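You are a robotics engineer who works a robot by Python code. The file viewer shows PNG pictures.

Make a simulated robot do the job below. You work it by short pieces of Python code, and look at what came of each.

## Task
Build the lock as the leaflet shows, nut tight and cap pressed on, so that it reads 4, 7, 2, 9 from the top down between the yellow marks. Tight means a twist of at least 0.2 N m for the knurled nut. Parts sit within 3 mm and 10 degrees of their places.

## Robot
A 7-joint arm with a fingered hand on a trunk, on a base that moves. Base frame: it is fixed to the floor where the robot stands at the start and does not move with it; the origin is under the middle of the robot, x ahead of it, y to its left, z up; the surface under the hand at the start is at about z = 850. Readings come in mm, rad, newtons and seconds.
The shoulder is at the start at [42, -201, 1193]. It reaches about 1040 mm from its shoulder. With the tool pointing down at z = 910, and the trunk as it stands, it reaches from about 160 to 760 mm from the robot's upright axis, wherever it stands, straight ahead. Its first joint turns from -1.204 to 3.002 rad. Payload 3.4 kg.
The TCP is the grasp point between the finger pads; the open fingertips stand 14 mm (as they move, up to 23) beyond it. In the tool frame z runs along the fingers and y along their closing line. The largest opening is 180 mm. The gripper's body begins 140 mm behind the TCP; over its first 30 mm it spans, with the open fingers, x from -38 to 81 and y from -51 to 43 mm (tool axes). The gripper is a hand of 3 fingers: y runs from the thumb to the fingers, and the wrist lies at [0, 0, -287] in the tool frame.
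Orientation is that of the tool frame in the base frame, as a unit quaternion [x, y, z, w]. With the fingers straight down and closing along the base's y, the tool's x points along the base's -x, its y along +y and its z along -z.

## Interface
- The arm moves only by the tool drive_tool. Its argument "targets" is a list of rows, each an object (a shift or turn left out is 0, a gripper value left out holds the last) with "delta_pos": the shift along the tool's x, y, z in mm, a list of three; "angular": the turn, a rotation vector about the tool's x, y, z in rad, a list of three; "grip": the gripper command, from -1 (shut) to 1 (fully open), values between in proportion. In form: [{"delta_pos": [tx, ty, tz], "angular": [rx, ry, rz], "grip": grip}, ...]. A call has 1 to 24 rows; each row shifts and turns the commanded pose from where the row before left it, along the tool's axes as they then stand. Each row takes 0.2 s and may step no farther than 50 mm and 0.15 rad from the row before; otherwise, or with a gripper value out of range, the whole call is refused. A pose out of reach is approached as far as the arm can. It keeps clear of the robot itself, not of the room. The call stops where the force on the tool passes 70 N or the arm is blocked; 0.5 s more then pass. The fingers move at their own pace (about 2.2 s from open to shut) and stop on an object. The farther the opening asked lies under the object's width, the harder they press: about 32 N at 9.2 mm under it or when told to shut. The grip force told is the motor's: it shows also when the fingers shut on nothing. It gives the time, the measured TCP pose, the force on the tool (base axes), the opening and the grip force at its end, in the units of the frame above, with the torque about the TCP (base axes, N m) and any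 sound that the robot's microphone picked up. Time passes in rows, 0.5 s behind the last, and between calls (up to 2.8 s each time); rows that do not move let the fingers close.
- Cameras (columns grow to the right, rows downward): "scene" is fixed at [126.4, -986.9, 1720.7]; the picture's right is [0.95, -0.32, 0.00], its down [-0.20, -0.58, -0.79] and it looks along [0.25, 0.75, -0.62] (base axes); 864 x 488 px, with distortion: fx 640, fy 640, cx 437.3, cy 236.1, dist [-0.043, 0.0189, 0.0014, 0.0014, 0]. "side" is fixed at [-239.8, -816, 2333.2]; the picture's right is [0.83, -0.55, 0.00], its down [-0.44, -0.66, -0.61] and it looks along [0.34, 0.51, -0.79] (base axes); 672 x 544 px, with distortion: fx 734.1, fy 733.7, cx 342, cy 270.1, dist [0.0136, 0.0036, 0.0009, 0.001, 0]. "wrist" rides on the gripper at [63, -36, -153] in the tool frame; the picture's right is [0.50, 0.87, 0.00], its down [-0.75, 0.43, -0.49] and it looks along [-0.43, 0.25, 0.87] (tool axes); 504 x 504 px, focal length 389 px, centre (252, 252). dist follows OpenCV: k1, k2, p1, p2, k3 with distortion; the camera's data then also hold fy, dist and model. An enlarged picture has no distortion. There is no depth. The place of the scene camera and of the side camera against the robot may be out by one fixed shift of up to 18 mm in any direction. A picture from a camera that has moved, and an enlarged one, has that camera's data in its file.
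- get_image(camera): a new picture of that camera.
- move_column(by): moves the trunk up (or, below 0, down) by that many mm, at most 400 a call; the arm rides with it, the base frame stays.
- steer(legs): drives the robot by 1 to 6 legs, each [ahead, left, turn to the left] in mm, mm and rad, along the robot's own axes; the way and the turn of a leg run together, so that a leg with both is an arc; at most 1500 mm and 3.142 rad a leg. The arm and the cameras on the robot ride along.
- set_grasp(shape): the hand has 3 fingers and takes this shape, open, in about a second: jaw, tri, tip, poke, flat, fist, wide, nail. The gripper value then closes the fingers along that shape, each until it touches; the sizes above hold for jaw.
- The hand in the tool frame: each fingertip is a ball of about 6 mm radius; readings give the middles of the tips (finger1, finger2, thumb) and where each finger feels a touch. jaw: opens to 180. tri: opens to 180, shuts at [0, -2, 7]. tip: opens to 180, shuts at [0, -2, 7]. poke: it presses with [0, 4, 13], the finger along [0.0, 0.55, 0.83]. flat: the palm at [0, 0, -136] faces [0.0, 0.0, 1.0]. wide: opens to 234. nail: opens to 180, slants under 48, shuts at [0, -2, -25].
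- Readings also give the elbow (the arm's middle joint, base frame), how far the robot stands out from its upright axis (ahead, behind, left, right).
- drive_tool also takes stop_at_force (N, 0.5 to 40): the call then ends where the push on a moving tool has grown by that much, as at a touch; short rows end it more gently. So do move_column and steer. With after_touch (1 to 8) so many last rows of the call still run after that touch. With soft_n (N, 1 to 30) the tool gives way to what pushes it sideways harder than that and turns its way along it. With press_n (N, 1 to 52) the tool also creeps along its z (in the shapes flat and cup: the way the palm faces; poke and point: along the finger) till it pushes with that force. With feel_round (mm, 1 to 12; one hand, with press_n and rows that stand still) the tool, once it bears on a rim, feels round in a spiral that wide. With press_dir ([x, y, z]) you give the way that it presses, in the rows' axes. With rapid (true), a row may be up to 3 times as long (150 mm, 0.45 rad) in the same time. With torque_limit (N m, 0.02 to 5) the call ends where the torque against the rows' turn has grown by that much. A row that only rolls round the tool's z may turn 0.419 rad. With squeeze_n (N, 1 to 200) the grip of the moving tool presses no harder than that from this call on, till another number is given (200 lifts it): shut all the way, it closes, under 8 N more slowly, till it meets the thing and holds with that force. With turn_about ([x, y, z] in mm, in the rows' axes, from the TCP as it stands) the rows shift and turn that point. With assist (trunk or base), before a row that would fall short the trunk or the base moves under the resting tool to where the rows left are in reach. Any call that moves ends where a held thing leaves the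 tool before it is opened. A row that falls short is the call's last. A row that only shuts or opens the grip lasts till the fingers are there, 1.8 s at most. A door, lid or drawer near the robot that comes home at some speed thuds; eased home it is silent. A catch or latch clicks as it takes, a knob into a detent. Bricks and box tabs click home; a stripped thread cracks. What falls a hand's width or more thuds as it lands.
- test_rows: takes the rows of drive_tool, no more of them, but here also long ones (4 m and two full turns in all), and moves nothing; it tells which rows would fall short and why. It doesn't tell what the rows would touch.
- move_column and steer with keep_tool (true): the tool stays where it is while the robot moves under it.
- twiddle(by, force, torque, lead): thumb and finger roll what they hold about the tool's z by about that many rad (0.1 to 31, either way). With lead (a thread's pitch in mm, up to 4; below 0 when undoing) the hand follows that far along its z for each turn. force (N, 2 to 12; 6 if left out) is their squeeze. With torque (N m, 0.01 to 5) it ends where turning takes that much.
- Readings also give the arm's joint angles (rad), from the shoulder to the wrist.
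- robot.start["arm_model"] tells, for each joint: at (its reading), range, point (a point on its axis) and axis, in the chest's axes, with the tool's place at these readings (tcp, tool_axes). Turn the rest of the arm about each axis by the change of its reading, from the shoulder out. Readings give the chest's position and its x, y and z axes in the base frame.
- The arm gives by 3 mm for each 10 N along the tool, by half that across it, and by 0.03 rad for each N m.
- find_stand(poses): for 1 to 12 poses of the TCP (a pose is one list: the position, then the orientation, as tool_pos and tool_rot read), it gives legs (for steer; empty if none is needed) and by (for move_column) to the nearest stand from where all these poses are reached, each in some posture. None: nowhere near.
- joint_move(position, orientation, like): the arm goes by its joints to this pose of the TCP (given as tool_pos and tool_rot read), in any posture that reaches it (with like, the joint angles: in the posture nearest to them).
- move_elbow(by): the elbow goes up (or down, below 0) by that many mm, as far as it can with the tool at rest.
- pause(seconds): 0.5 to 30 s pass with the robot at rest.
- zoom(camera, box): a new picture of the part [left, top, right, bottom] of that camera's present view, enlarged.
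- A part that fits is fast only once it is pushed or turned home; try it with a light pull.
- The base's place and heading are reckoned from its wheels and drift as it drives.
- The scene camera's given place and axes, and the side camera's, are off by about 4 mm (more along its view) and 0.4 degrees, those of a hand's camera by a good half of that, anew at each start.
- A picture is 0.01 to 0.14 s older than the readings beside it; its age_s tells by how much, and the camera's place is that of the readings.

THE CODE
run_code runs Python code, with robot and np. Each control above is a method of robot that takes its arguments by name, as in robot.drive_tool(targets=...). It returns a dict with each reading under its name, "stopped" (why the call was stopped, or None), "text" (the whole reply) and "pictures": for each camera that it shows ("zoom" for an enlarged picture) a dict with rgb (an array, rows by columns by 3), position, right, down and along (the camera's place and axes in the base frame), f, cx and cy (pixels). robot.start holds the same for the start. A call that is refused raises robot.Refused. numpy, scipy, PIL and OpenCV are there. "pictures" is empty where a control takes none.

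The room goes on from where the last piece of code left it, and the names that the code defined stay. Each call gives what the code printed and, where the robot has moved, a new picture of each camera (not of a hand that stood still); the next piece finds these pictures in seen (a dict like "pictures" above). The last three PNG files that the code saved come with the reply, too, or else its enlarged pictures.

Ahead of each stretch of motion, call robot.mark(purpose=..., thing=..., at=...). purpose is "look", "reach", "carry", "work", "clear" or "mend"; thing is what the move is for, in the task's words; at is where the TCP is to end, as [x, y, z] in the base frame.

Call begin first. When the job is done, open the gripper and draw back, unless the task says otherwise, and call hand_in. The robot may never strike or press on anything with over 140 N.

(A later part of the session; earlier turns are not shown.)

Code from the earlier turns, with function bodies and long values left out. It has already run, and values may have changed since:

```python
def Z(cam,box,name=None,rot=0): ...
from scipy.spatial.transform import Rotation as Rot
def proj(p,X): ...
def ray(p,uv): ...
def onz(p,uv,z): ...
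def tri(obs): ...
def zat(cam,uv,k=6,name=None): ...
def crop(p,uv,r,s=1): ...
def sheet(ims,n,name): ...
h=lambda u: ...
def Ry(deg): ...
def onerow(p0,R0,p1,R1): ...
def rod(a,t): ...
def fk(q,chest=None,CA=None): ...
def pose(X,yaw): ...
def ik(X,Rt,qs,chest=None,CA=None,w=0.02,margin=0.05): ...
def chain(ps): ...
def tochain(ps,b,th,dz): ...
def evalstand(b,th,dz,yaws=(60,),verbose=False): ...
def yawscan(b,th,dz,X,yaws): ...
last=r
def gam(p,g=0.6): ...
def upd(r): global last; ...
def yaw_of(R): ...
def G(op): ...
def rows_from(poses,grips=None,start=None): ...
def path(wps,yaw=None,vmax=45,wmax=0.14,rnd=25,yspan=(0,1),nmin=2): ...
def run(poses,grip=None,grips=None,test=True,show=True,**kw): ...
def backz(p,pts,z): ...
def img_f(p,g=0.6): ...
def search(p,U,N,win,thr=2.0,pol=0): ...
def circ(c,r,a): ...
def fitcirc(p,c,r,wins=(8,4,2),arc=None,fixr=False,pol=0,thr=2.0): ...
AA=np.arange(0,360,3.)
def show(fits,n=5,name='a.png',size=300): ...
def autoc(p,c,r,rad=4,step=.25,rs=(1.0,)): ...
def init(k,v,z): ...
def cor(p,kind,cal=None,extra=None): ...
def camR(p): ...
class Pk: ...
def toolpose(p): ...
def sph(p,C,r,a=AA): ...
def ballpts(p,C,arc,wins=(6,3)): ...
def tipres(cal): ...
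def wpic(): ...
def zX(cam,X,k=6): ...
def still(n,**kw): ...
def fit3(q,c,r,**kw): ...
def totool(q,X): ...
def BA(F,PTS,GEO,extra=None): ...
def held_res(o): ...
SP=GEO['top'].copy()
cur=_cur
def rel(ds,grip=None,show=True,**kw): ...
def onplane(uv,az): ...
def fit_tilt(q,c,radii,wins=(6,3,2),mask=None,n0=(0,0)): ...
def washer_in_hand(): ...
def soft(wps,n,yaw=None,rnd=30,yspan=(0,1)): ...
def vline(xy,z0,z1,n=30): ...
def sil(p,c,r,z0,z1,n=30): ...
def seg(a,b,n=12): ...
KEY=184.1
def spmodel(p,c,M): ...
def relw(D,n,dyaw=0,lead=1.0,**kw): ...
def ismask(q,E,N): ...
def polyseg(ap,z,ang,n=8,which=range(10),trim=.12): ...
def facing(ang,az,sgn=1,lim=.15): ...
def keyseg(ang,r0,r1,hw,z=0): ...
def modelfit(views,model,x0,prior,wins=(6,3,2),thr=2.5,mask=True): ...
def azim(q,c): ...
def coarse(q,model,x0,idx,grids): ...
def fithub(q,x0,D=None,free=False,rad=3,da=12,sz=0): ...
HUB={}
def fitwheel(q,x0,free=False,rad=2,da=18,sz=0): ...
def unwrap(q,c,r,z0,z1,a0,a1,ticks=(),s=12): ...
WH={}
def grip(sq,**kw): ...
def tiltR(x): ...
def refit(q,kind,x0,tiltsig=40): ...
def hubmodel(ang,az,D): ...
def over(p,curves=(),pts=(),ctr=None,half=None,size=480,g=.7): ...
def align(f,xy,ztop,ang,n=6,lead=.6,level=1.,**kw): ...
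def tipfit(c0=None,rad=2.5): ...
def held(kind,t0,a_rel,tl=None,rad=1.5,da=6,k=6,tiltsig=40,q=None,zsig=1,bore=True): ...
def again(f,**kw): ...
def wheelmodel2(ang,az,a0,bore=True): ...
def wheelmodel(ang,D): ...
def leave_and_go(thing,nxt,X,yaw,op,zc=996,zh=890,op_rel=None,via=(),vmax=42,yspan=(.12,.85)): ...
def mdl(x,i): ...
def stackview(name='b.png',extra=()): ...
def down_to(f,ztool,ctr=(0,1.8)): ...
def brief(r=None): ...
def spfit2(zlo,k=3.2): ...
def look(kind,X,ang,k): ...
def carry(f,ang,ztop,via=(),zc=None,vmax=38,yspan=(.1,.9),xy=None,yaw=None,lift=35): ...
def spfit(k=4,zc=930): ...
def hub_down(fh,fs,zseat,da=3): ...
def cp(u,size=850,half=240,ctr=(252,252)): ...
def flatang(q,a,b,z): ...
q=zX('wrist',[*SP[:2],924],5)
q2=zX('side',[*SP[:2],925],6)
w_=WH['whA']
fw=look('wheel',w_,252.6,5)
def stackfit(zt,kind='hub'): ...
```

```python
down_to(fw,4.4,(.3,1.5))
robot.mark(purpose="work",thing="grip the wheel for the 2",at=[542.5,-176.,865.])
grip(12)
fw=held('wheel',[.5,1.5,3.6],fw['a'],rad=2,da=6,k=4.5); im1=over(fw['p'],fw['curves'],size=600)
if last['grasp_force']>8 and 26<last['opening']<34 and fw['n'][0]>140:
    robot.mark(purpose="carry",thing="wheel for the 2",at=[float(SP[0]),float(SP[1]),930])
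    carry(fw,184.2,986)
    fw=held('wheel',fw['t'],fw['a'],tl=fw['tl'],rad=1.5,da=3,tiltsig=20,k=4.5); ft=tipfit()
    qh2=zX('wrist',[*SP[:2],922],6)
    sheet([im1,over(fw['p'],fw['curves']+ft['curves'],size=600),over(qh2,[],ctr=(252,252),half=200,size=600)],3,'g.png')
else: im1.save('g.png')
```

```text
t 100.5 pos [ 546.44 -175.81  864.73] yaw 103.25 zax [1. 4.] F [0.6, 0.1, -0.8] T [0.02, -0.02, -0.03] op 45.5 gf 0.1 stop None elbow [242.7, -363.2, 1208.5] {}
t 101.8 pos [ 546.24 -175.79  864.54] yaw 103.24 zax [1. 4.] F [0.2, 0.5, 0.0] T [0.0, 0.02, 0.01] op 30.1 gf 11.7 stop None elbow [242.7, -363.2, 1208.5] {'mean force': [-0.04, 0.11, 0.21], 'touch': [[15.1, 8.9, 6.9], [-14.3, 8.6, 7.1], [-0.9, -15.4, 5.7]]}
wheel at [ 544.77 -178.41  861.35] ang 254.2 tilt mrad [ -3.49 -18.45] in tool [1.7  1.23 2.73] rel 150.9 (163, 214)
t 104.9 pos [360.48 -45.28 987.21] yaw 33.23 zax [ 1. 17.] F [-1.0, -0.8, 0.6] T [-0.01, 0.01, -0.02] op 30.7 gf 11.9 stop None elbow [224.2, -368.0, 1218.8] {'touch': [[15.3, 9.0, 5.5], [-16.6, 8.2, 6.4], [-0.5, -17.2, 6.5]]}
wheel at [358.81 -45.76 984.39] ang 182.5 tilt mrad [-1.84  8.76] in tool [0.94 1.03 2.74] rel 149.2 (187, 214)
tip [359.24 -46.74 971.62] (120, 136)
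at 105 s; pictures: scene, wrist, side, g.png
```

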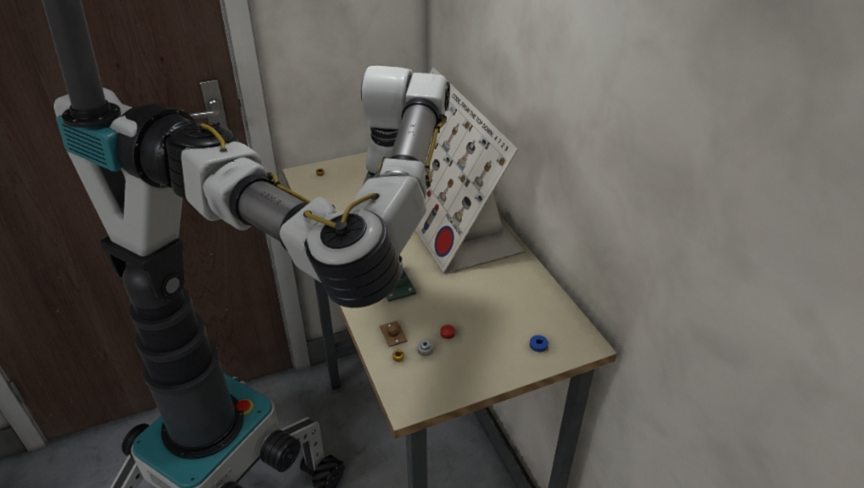

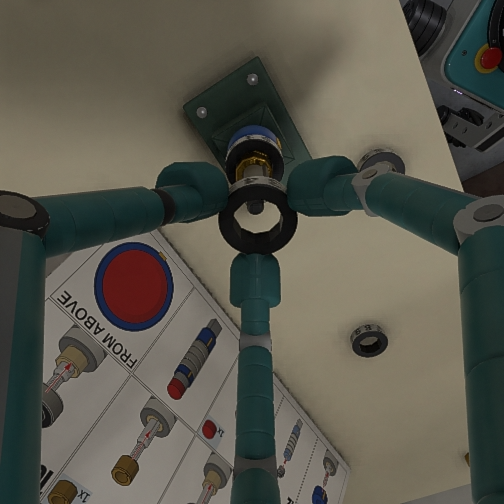

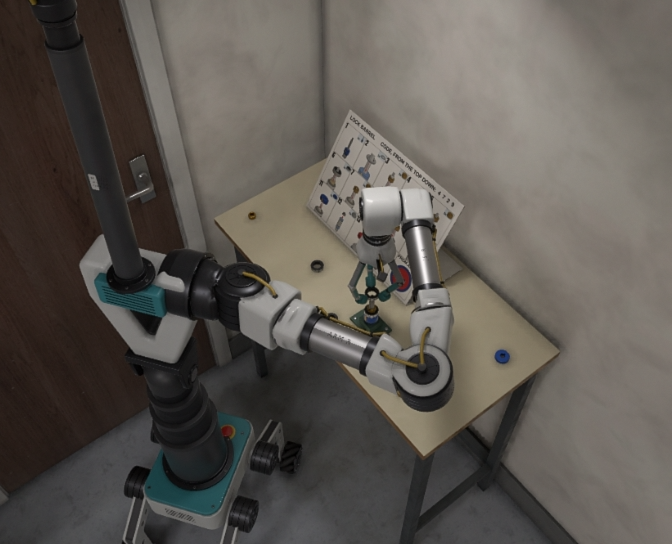

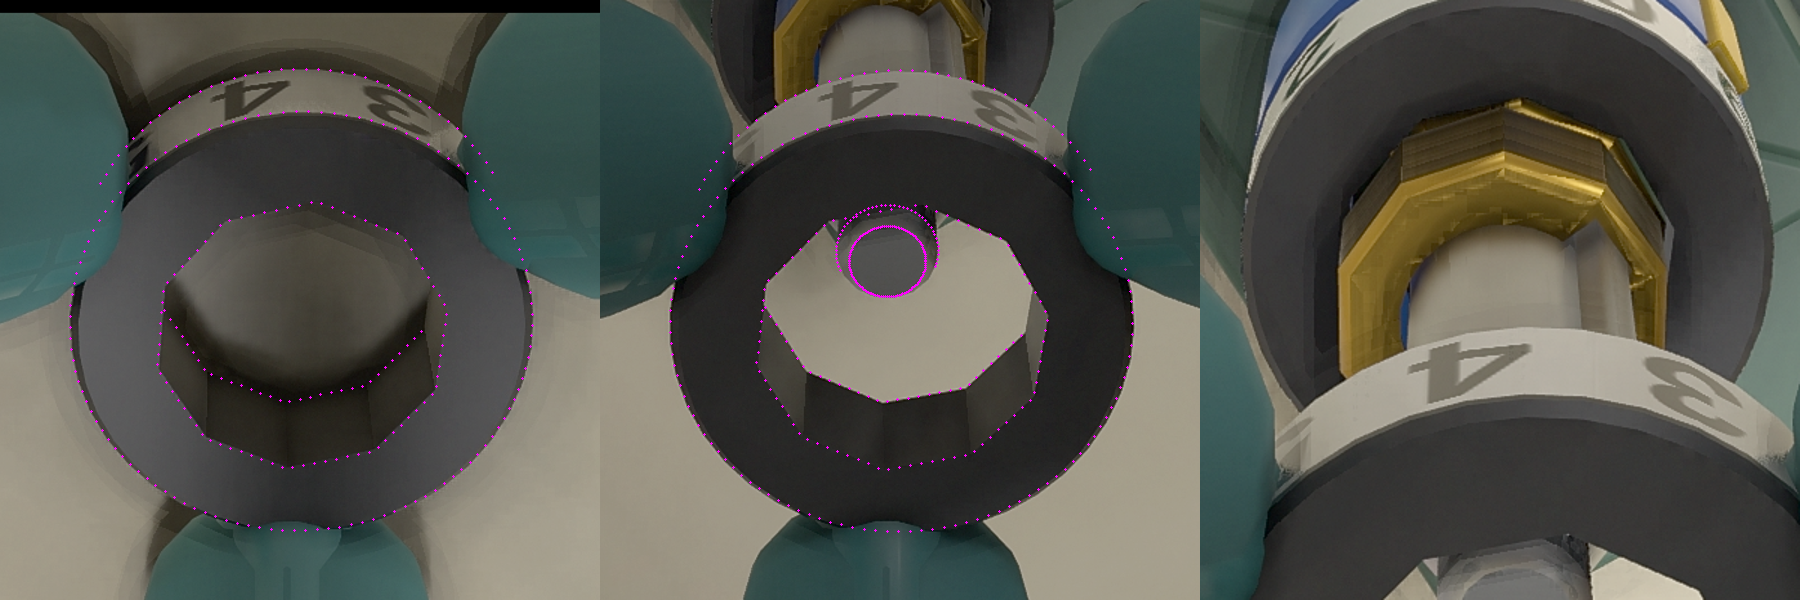

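```python
def hubtop(zt,q=None):
    q=q or zX('wrist',[*SP[:2],zt-4],6); az=azim(q,SP)
    def model(x,i): return [c+x[:3] for c in polyseg(10,-.75,x[3],n=12,which=facing(KEY,az,1,-.2))+polyseg(10,-10.05,x[3],n=12,which=facing(KEY,az,1,.5))]
    g=np.arange(-2.5,2.51,.12); x=coarse(q,model,np.r_[SP[:2],zt,KEY],(0,1,3),(g,g,np.arange(-9,9.1,1)))
    x,sd,n=modelfit([q],model,x,[2,2,.01,5],wins=(3,2),thr=1.8); print('hub on spindle',x,sd,n)
    return dict(x=x,p=q,curves=model(x,0))
fg=hubtop(926.3,qh2)
for a,b in [((200,180),(305,152)),((305,152),(405,180))]: print((flatang(qh2,cp(a,600,200),cp(b,600,200),925.5)[0]-KEY+18)%36-18)
over(fg['p'],fg['curves'],ctr=(252,220),half=140,size=800).save('g.png')
```

```text
hub on spindle [359.41 -46.77 926.3  188.83] [0.02 0.02 0.01 0.5 ] (93, 102)
2.1926563376754586
7.253602067687382
at 105 s; pictures: g.png
```

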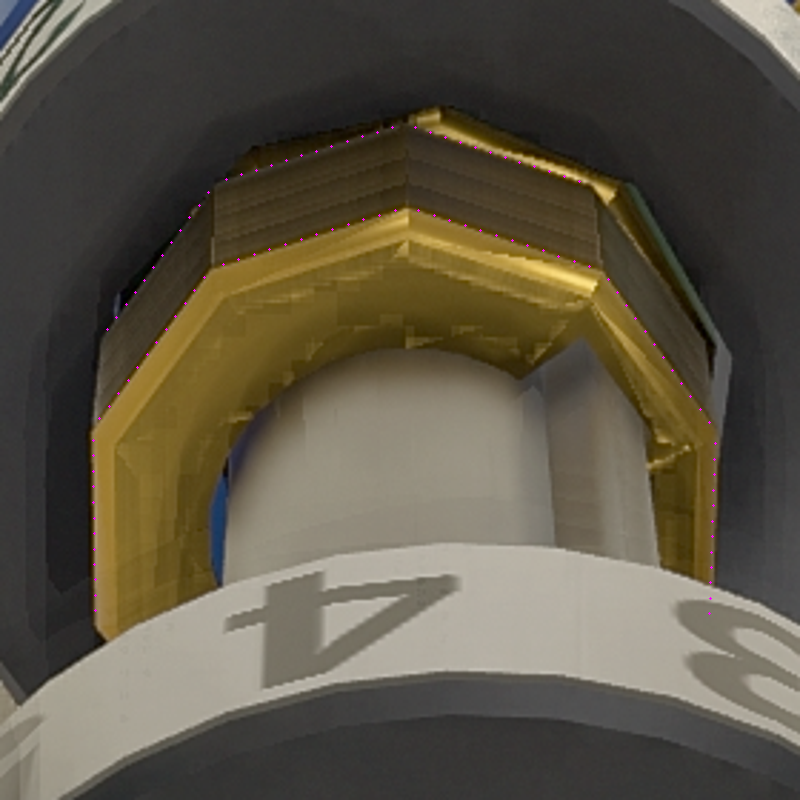

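```python
def wheel_down(fw,ft,HT,ang_in,name='g.png'):
    align(fw,ft['x'],HT+10.6+2.5,ang_in,n=int(np.clip((fw['x'][2]-HT-13)/5,5,12)),lead=.4,stop_at_force=4)
    if last['stopped']: return fw
    fw=again(fw,k=4.5,bore=False,zsig=.2); fs=spfit2(HT+13); e=fs['x']-fw['x'][:3]; print('error',e)
    im=over(fw['p'],fw['curves'],size=650)
    if np.hypot(e[0],e[1])>1.5: im.save(name); return fw
    tp,Rt=toolpose(fw['p']); R=Rot.from_matrix(Rt); x=fw['x']; Dz=HT-1+(fs['x'][2]-SP[2])-x[2]
    sz=[.03,.1,.2,.35,.55,.75,.9,1]; sl=[.5,1,1,1,1,1,1,1]; an=[ang_in]*4+list(np.linspace(ang_in,184.2,4)[1:])+[184.2]; poses=[]
    for a,b,c in zip(sz,sl,an):
        Rc=Rot.from_euler('z',(c-x[3]+180)%360-180,degrees=True); poses.append((x[:3]+[e[0]*b,e[1]*b,Dz*a]+Rc.apply(tp-x[:3]),Rc*R))
    upd(robot.drive_tool(targets=rows_from(poses,start=(tp,R)),stop_at_force=4)); brief()
    fw=again(fw,k=4.5,bore=False,zsig=.4); q=zX('side',[*SP[:2],930],6)
    sheet([im,over(fw['p'],fw['curves'],size=650),over(q,[circ([*SP[:2],HT-1],17,AA)],half=110,size=650)],3,name); return fw
fw=wheel_down(fw,ft,926.3,187.5,'h.png')
```

```text
shift [  0.43  -0.97 -44.99] turn deg [ 0.13 -0.5   5.04]
t 107.4 pos [362.59 -46.36 944.69] yaw 37.86 zax [ 8. 17.] F [0.3, 0.0, 0.0] T [0.0, 0.0, 0.0] op 30.6 gf 12.4 stop None elbow [215.7, -375.0, 1222.9] {'touch': [[15.1, 8.7, 6.1], [-15.5, 7.6, 7.2], [-0.9, -16.2, 7.7]]}
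wheel at [361.46 -47.2  942.39] ang 187.2 tilt mrad [ 7.86 -1.36] in tool [1.01 0.4  2.48] rel 149.3 (154, 177)
spindle [360.31 -46.79 972.06] [0.08 0.21 0.39] (106, 126)
error [-1.15  0.4  29.67]
t 109.7 pos [360.55 -45.71 929.1 ] yaw 35.32 zax [ 8. 18.] F [0.0, -0.7, 0.9] T [-0.04, 0.01, 0.0] op 29.7 gf 12.1 stop stopped in row 8: the force on the tool changed by as much as was asked; the commanded pose now lies on the row's line, as far along as the tool got elbow [217.1, -375.7, 1219.4] {'touch': [[13.6, 7.9, 6.9], [-15.2, 7.8, 7.6], [0.6, -16.8, 5.5]]}
wheel at [360.08 -46.67 926.93] ang 185.6 tilt mrad [7.13 0.89] in tool [ 0.18 -0.22  1.46] rel 150.2 (110, 156)
at 110 s; pictures: scene, wrist, side, h.png
```

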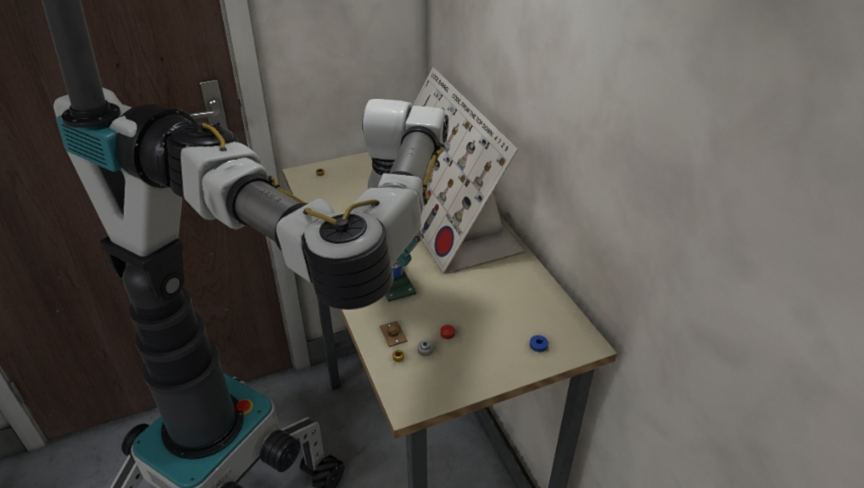

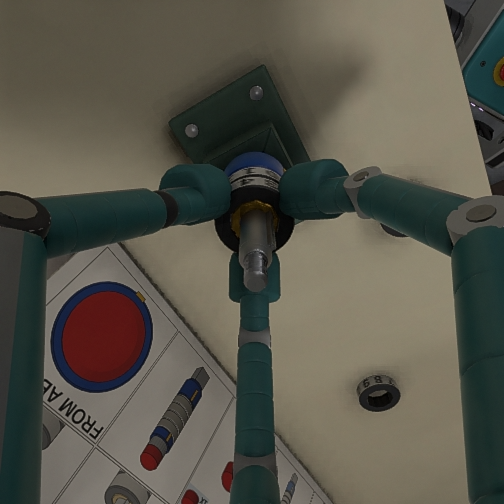

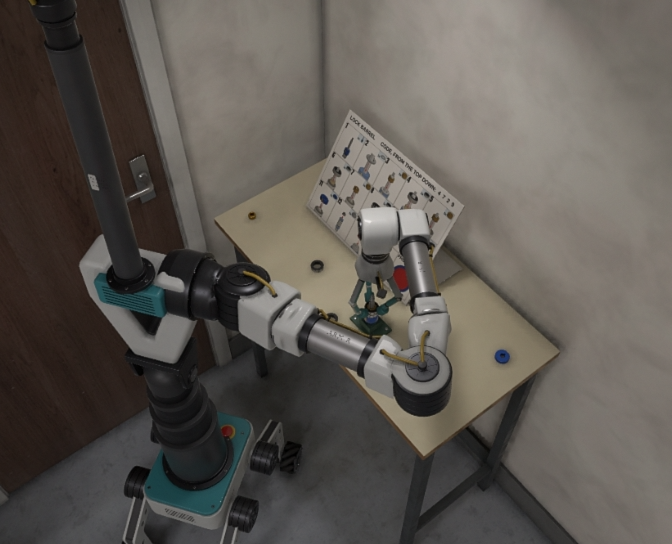

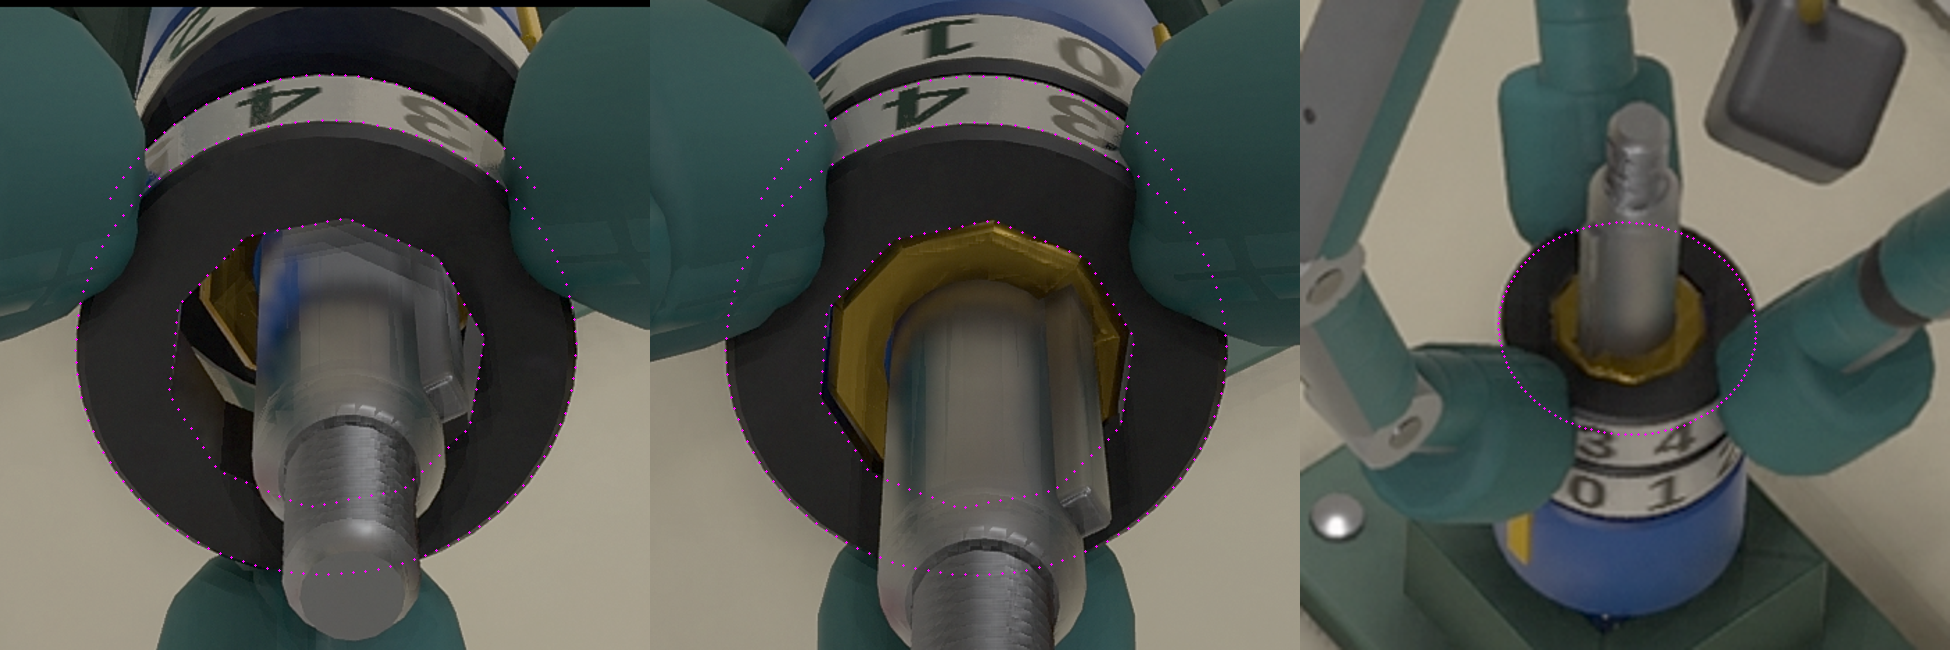

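```python
hb=HUB['hubD']
leave_and_go('wheel for the 2','third hub',hb,84.5,32,op_rel=44)
fh=look('hub',hb,hb[3],6)
sheet([over(fh['p'],fh['curves'],size=650)]+stackfit(926.3,'wheel'),3,'f.png')
```

```text
t 114.8 pos [292.04 418.2  890.4 ] yaw 84.18 zax [-1. -2.] F [0.1, -0.4, 0.0] T [-0.01, -0.01, 0.0] op 32.3 gf 0.0 stop None elbow [415.2, 88.2, 1141.5] {}
hub at [293.18 418.16 859.87] ang 283.8 tilt mrad [-0.3   0.51] in tool [-0.19 -1.28 30.93] rel 199.6 (140, 189)
scene tip [359.5  -46.19 971.7 ] 89 wheel [360.12 -45.04 926.3  172.54] (98, 121)
side tip [359.75 -46.46 971.7 ] 111 wheel [360.39 -45.88 926.3  203.72] (111, 137)
at 115 s; pictures: scene, wrist, side, f.png
```

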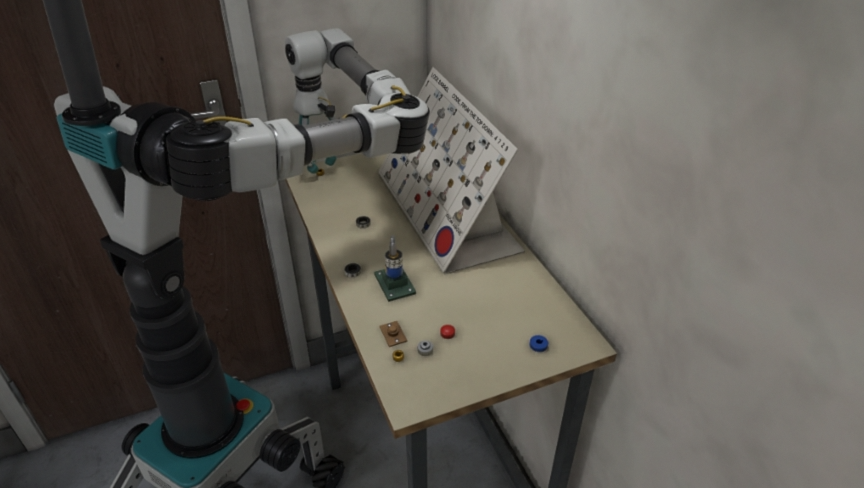

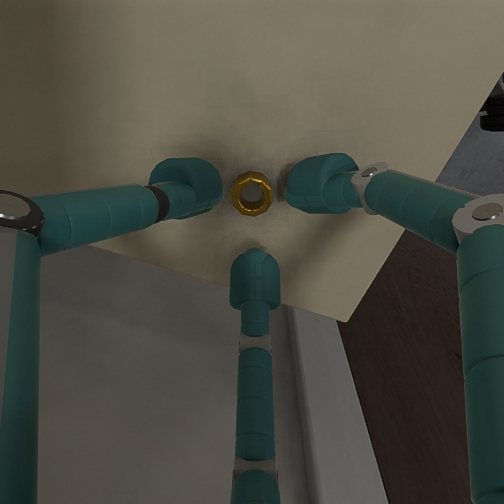

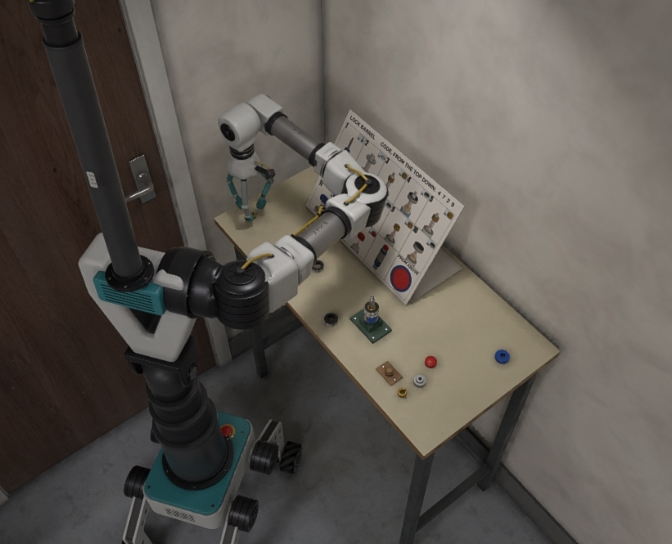

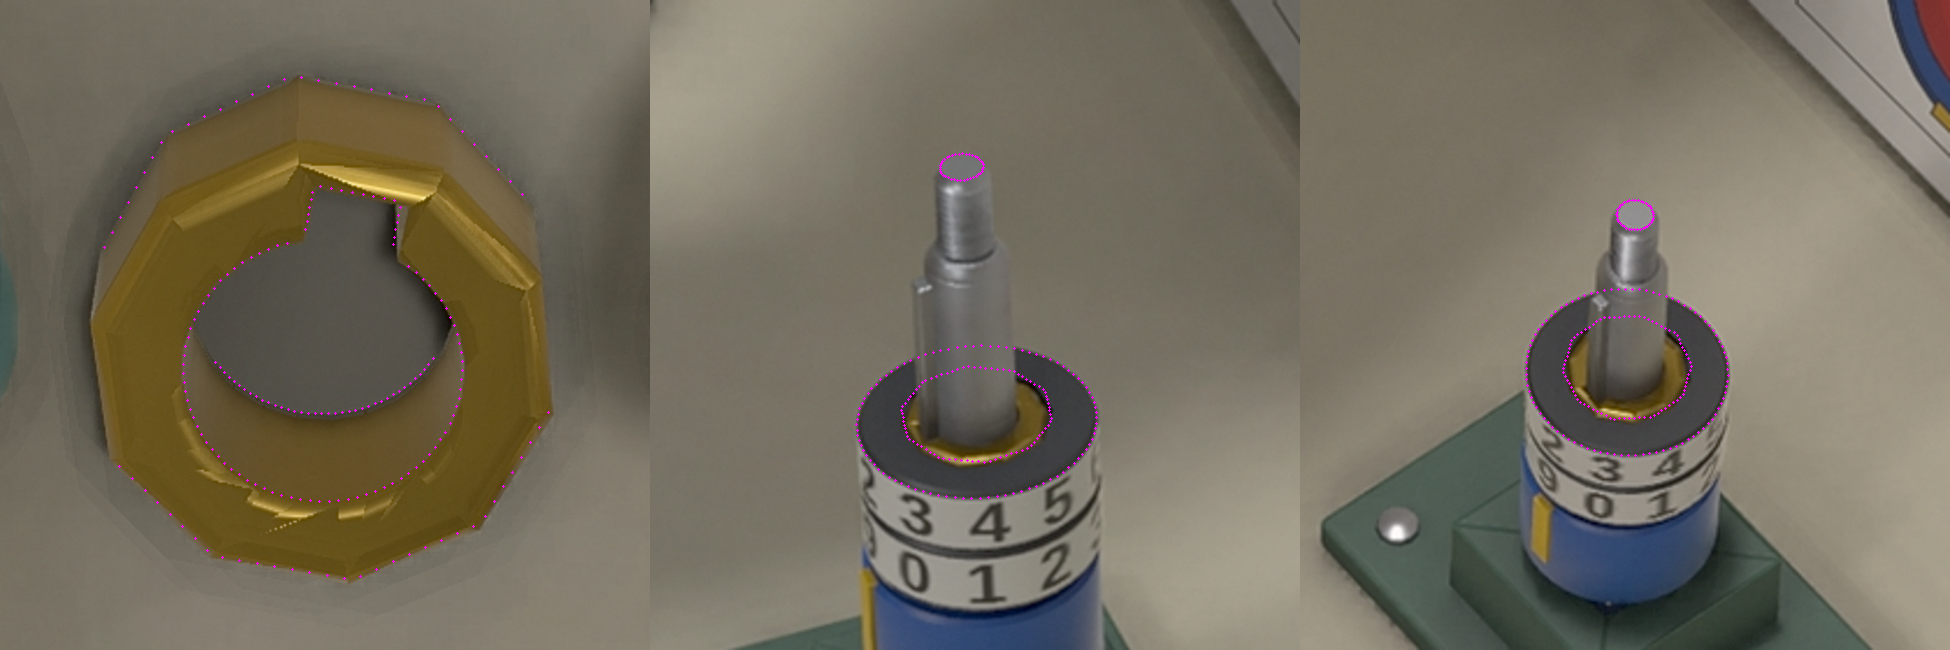

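```python
ZTOP=927.2
down_to(fh,4.5,(.1,1.8))
robot.mark(purpose="work",thing="grip the third hub",at=[292.,417.5,865.])
grip(9)
fh=held('hub',[0,1.8,3.6],fh['a'],rad=1.8,da=6); im1=over(fh['p'],fh['curves'],size=600,half=190)
if last['grasp_force']>5 and 14<last['opening']<22 and fh['n'][0]>95:
    robot.mark(purpose="carry",thing="third hub",at=[float(SP[0]),float(SP[1]),941])
    carry(fh,KEY,987)
    fh=held('hub',fh['t'],fh['a'],tl=fh['tl'],rad=1,da=3,tiltsig=20); fs=spfit()
    sheet([im1,over(fh['p'],fh['curves'],size=600,half=190),over(fs['p'],fs['curves'],ctr=(252,252),half=250,size=600)],3,'i.png')
else: im1.save('i.png')
```

```text
t 116.5 pos [296.09 416.99 865.13] yaw 84.16 zax [-0. -0.] F [-0.7, 0.9, 0.5] T [-0.01, 0.02, -0.01] op 32.3 gf 0.1 stop None elbow [416.2, 87.5, 1127.7] {}
t 117.9 pos [296.59 417.17 864.95] yaw 84.16 zax [-0. -0.] F [0.1, 0.5, 0.2] T [0.02, 0.01, 0.01] op 16.7 gf 9.4 stop None elbow [416.2, 87.5, 1127.7] {'mean force': [0.08, 0.38, 0.46], 'touch': [[8.8, 5.7, 7.3], [-10.6, 5.7, 6.9], [0.0, -8.1, 6.1]]}
hub at [295.14 417.05 860.87] ang 283.2 tilt mrad [-10.6 -16.1] in tool [0.24 1.52 4.32] rel 199.0 (119, 152)
NOT RUN would fall short: row 14 (row 14: joint 7 at its end (1 is at the shoulder); short by 13.0 mm and 0.052 rad; another posture of the arm reaches the last pose; with assist the robot looks for a place from which the rows are in reach)
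fingertips at the last pose, as now bent (base frame): [[349.0, -38.0, 983.0], [374.0, -45.0, 983.0], [357.0, -60.0, 984.0]]
hub at [295.15 417.06 860.88] ang 283.1 tilt mrad [-12.35 -15.61] in tool [0.23 1.51 4.31] rel 198.9 (124, 157)
spindle [356.45 -49.77 971.7 ] [3.  3.  0.5] (0, 0)
at 118 s; pictures: scene, wrist, side, i.png
```

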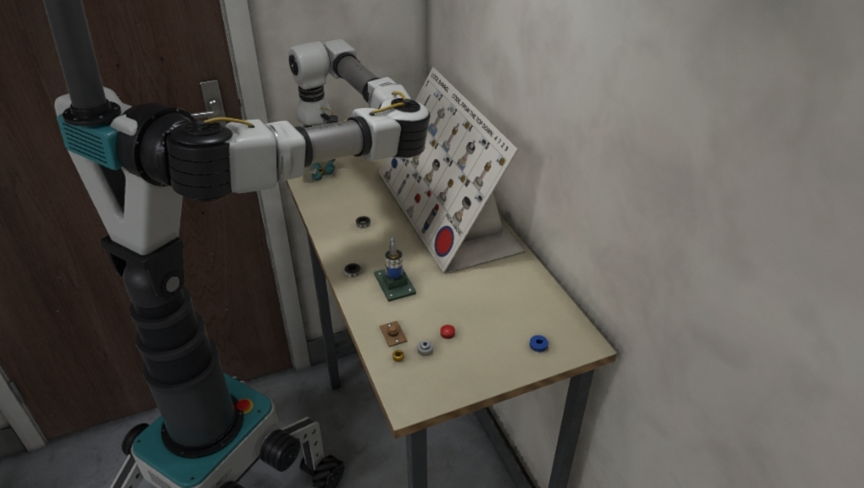

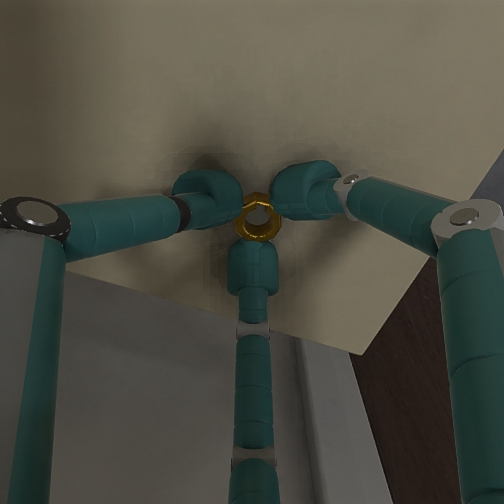

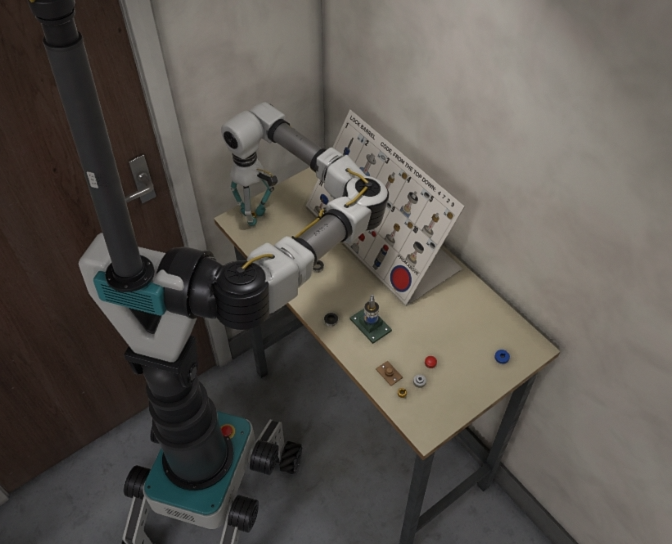

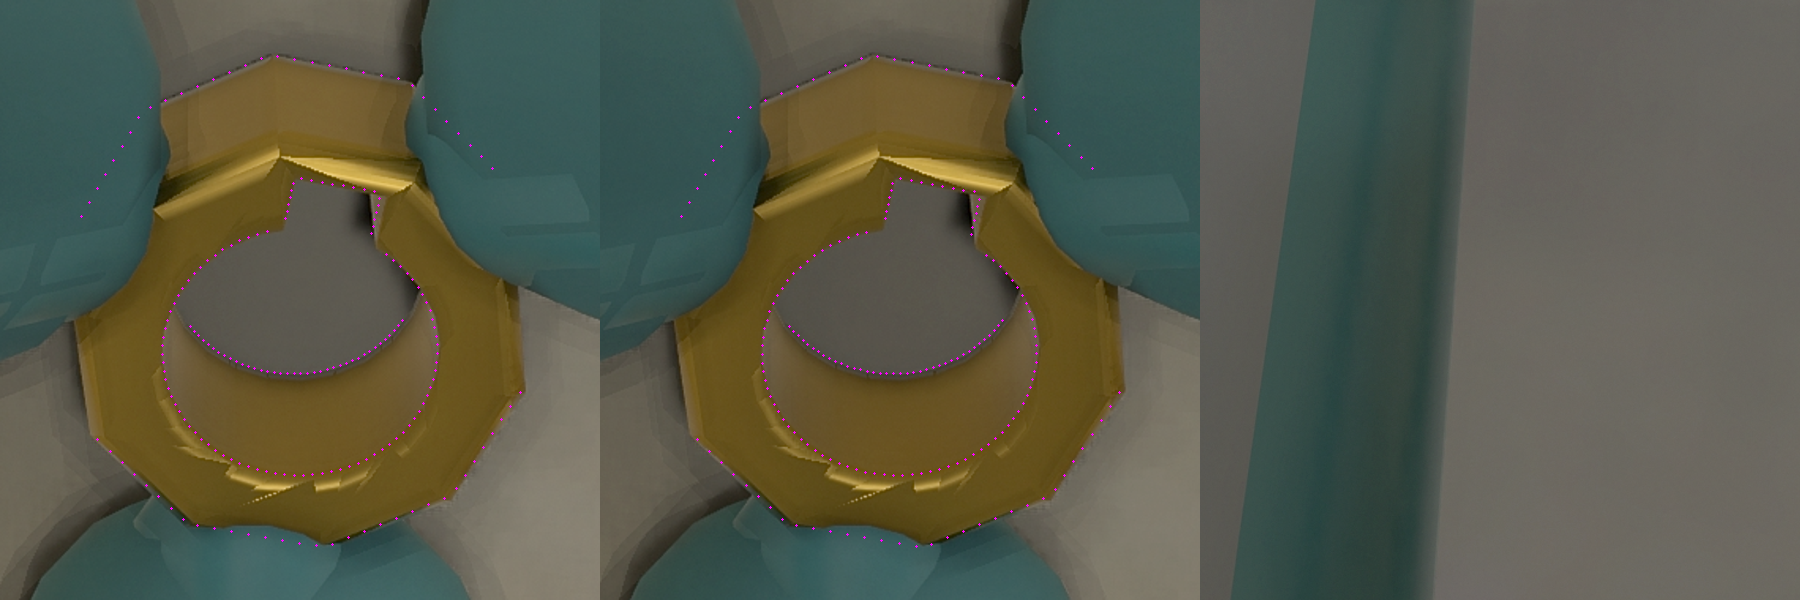

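```python
p,R=cur()
for yaw in (-15,-18,-21,-24):
    P=[([300,380,930],Ry(80)),([340,100,995],Ry(30)),([357,-20,995],Ry(0)),([359.5,-46.8,995],Ry(yaw)),([359.5,-46.8,965],Ry(yaw)),([359.5,-46.8,940],Ry(yaw))]
    print(yaw,robot.test_rows(targets=rows_from([(np.array(a,float),b) for a,b in P]))['text'][:150])
```

```text
-15 every row is in reach
fingertips at the last pose, as now bent (base frame): [[349.0, -37.0, 931.0], [375.0, -43.0, 931.0], [357.0, -58.0, 932.0]]
-18 every row is in reach
fingertips at the last pose, as now bent (base frame): [[350.0, -36.0, 931.0], [375.0, -44.0, 931.0], [356.0, -58.0, 932.0]]
-21 every row is in reach
fingertips at the last pose, as now bent (base frame): [[351.0, -36.0, 931.0], [375.0, -45.0, 931.0], [356.0, -58.0, 932.0]]
-24 every row is in reach
fingertips at the last pose, as now bent (base frame): [[351.0, -35.0, 931.0], [375.0, -46.0, 931.0], [355.0, -58.0, 932.0]]
at 118 s; pictures: scene, wrist, side
```

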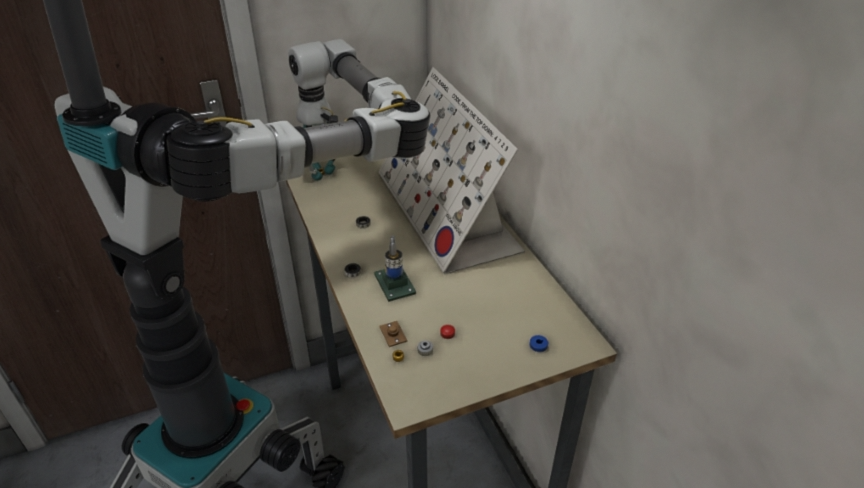

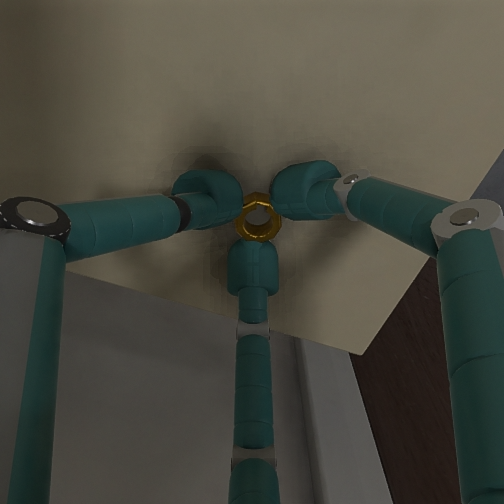

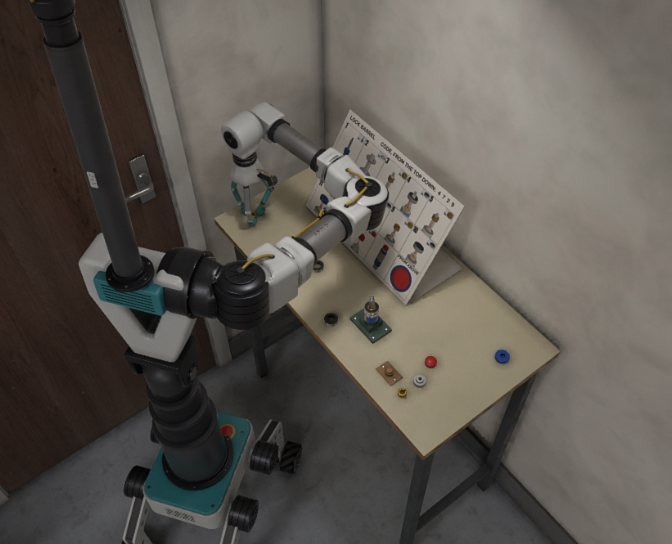

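```python
r=carry(fh,KEY,987,yspan=(.35,.995))
if r:
    fh=held('hub',fh['t'],fh['a'],tl=fh['tl'],rad=1,da=3,tiltsig=20); fs=spfit(); print(last['joint angles'])
    sheet([over(fh['p'],fh['curves'],size=700,half=190),over(fs['p'],fs['curves'],ctr=(252,252),half=250,size=700)],2,'i.png')
```

```text
t 122.5 pos [359.01 -49.14 989.5 ] yaw -14.60 zax [13. 16.] F [0.5, -0.4, -0.2] T [0.02, -0.03, -0.01] op 16.7 gf 9.6 stop None elbow [221.5, -372.5, 1206.3] {'touch': [[8.6, 6.3, 7.1], [-9.6, 6.5, 7.2], [0.7, -8.3, 6.3]]}
hub at [358.7  -47.33 985.3 ] ang 182.8 tilt mrad [-34.18  20.62] in tool [0.45 2.27 3.54] rel 197.4 (131, 163)
spindle [358.27 -46.83 971.72] [0.1  0.04 0.46] (93, 109)
[1.569, 1.897, -1.229, 2.267, -1.388, 1.742, 2.918]
at 122 s; pictures: scene, wrist, side, i.png
```

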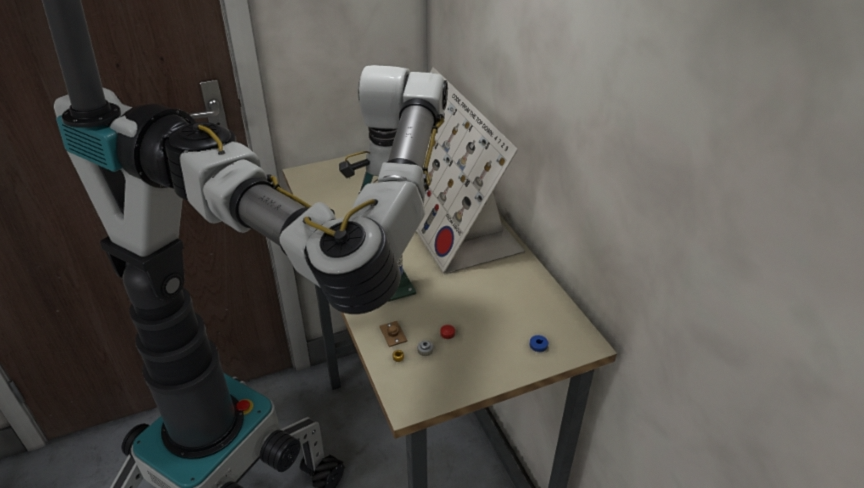

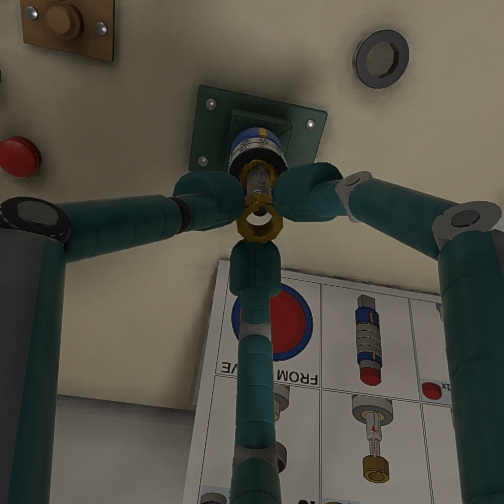

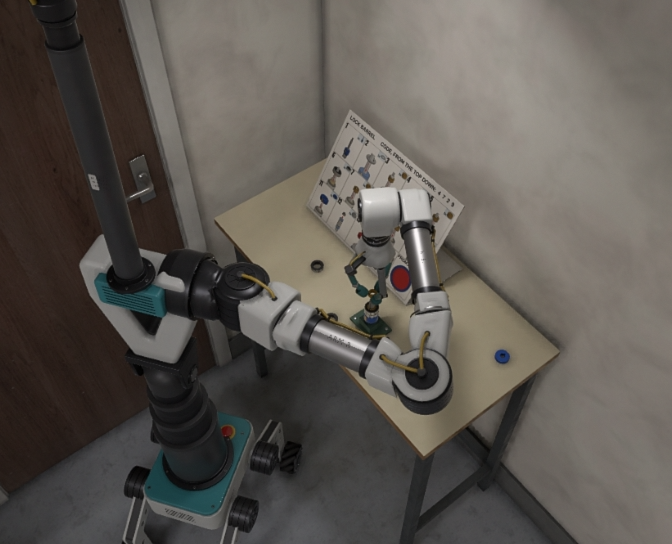

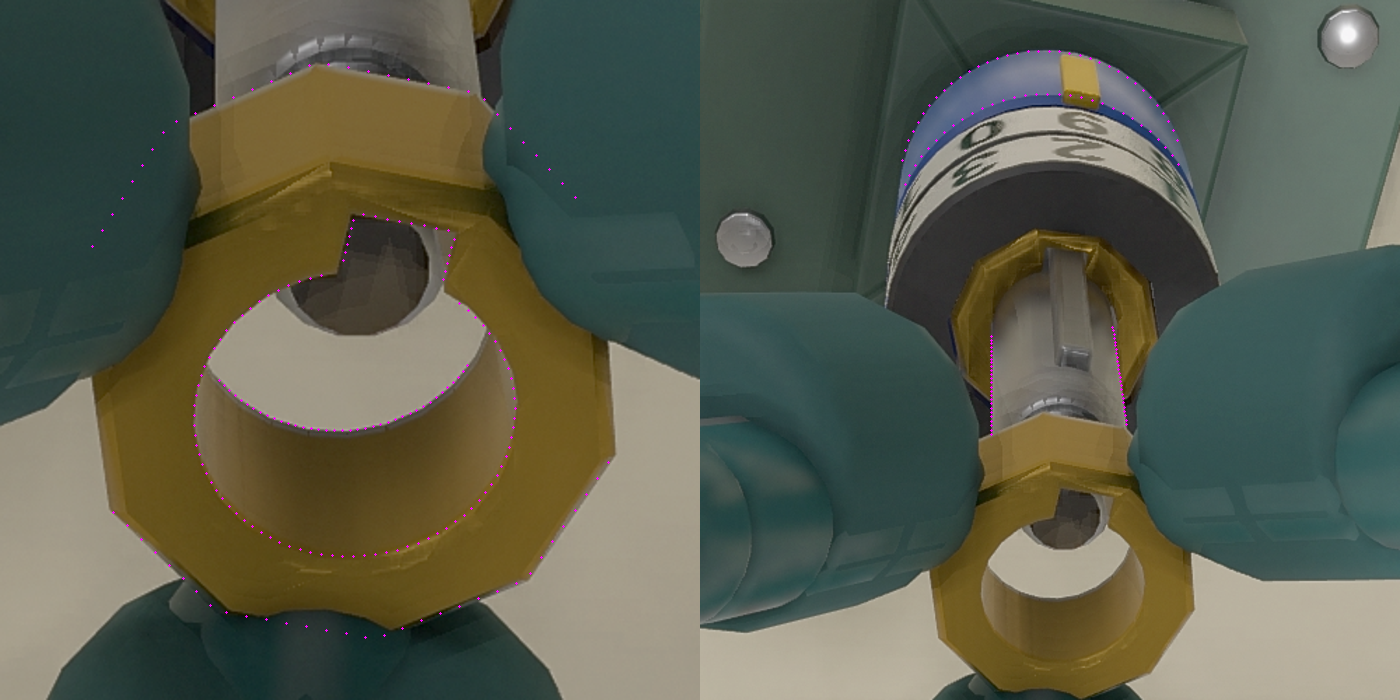

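```python
def hub_down(fh,fs,zseat,name,da=3):
    align(fh,fs['x'],969.6,KEY,n=6,lead=.6,stop_at_force=4)
    if last['stopped']: return fh,None
    fh=again(fh,bore=False,zsig=.25,da=da); ft=tipfit(); e=ft['x']-fh['x'][:3]; print('error',e)
    im=over(fh['p'],fh['curves']+ft['curves'],size=650,half=190)
    if np.hypot(e[0],e[1])>1.6 or abs(fh['x'][3]%360-KEY)>3: im.save(name); return fh,ft
    n=int(np.clip((969.6-zseat)/3.2,7,14))
    align(fh,ft['x'],zseat-.6+(ft['x'][2]-SP[2]),KEY,n=n,lead=2.2/n,level=0,stop_at_force=4)
    fh=again(fh,bore=False,zsig=.4,da=da); q=zX('side',[*SP[:2],935],6)
    sheet([im,over(fh['p'],fh['curves'],size=650,half=230),over(q,[circ([*SP[:2],zseat],10,AA)],half=110,size=650)],3,name); return fh,ft
fh,ft=hub_down(fh,fs,938.2,'j.png'); print(last['fingertips'])
```

```text
shift [ -0.42   0.49 -15.7 ] turn deg [ 1.97 -1.16  1.28]
t 124.1 pos [359.06 -47.9  973.55] yaw -13.54 zax [31. 50.] F [0.2, -1.0, -0.3] T [0.02, 0.0, 0.01] op 15.3 gf 9.0 stop None elbow [205.6, -378.0, 1207.0] {'touch': [[8.9, 7.6, 7.1], [-9.0, 7.0, 7.3], [-0.2, -8.0, 6.6]]}
hub at [358.33 -45.26 970.19] ang 186.5 tilt mrad [11.13 -8.49] in tool [0.72 2.16 3.32] rel 200.0 (86, 121)
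tip [358.24 -45.74 971.68] (147, 158)
error [-0.09 -0.48  1.49]
shift [ -0.09  -0.48 -32.61] turn deg [ 0.    0.   -2.39]
t 126.4 pos [357.13 -48.35 942.  ] yaw -15.57 zax [39. 53.] F [0.8, 0.4, 2.1] T [0.0, 0.06, 0.01] op 15.3 gf 8.8 stop None elbow [198.8, -381.0, 1211.8] {'touch': [[8.8, 6.6, 7.8], [-9.4, 7.0, 7.1], [0.2, -7.9, 8.4]]}
hub at [356.17 -45.85 939.07] ang 184.3 tilt mrad [ 13.47 -12.25] in tool [0.71 2.18 3.05] rel 199.9 (82, 99)
[[13.8, 8.7, 6.9], [-13.2, 8.1, 6.9], [0.4, -12.6, 7.2]]
at 126 s; pictures: scene, wrist, side, j.png
```

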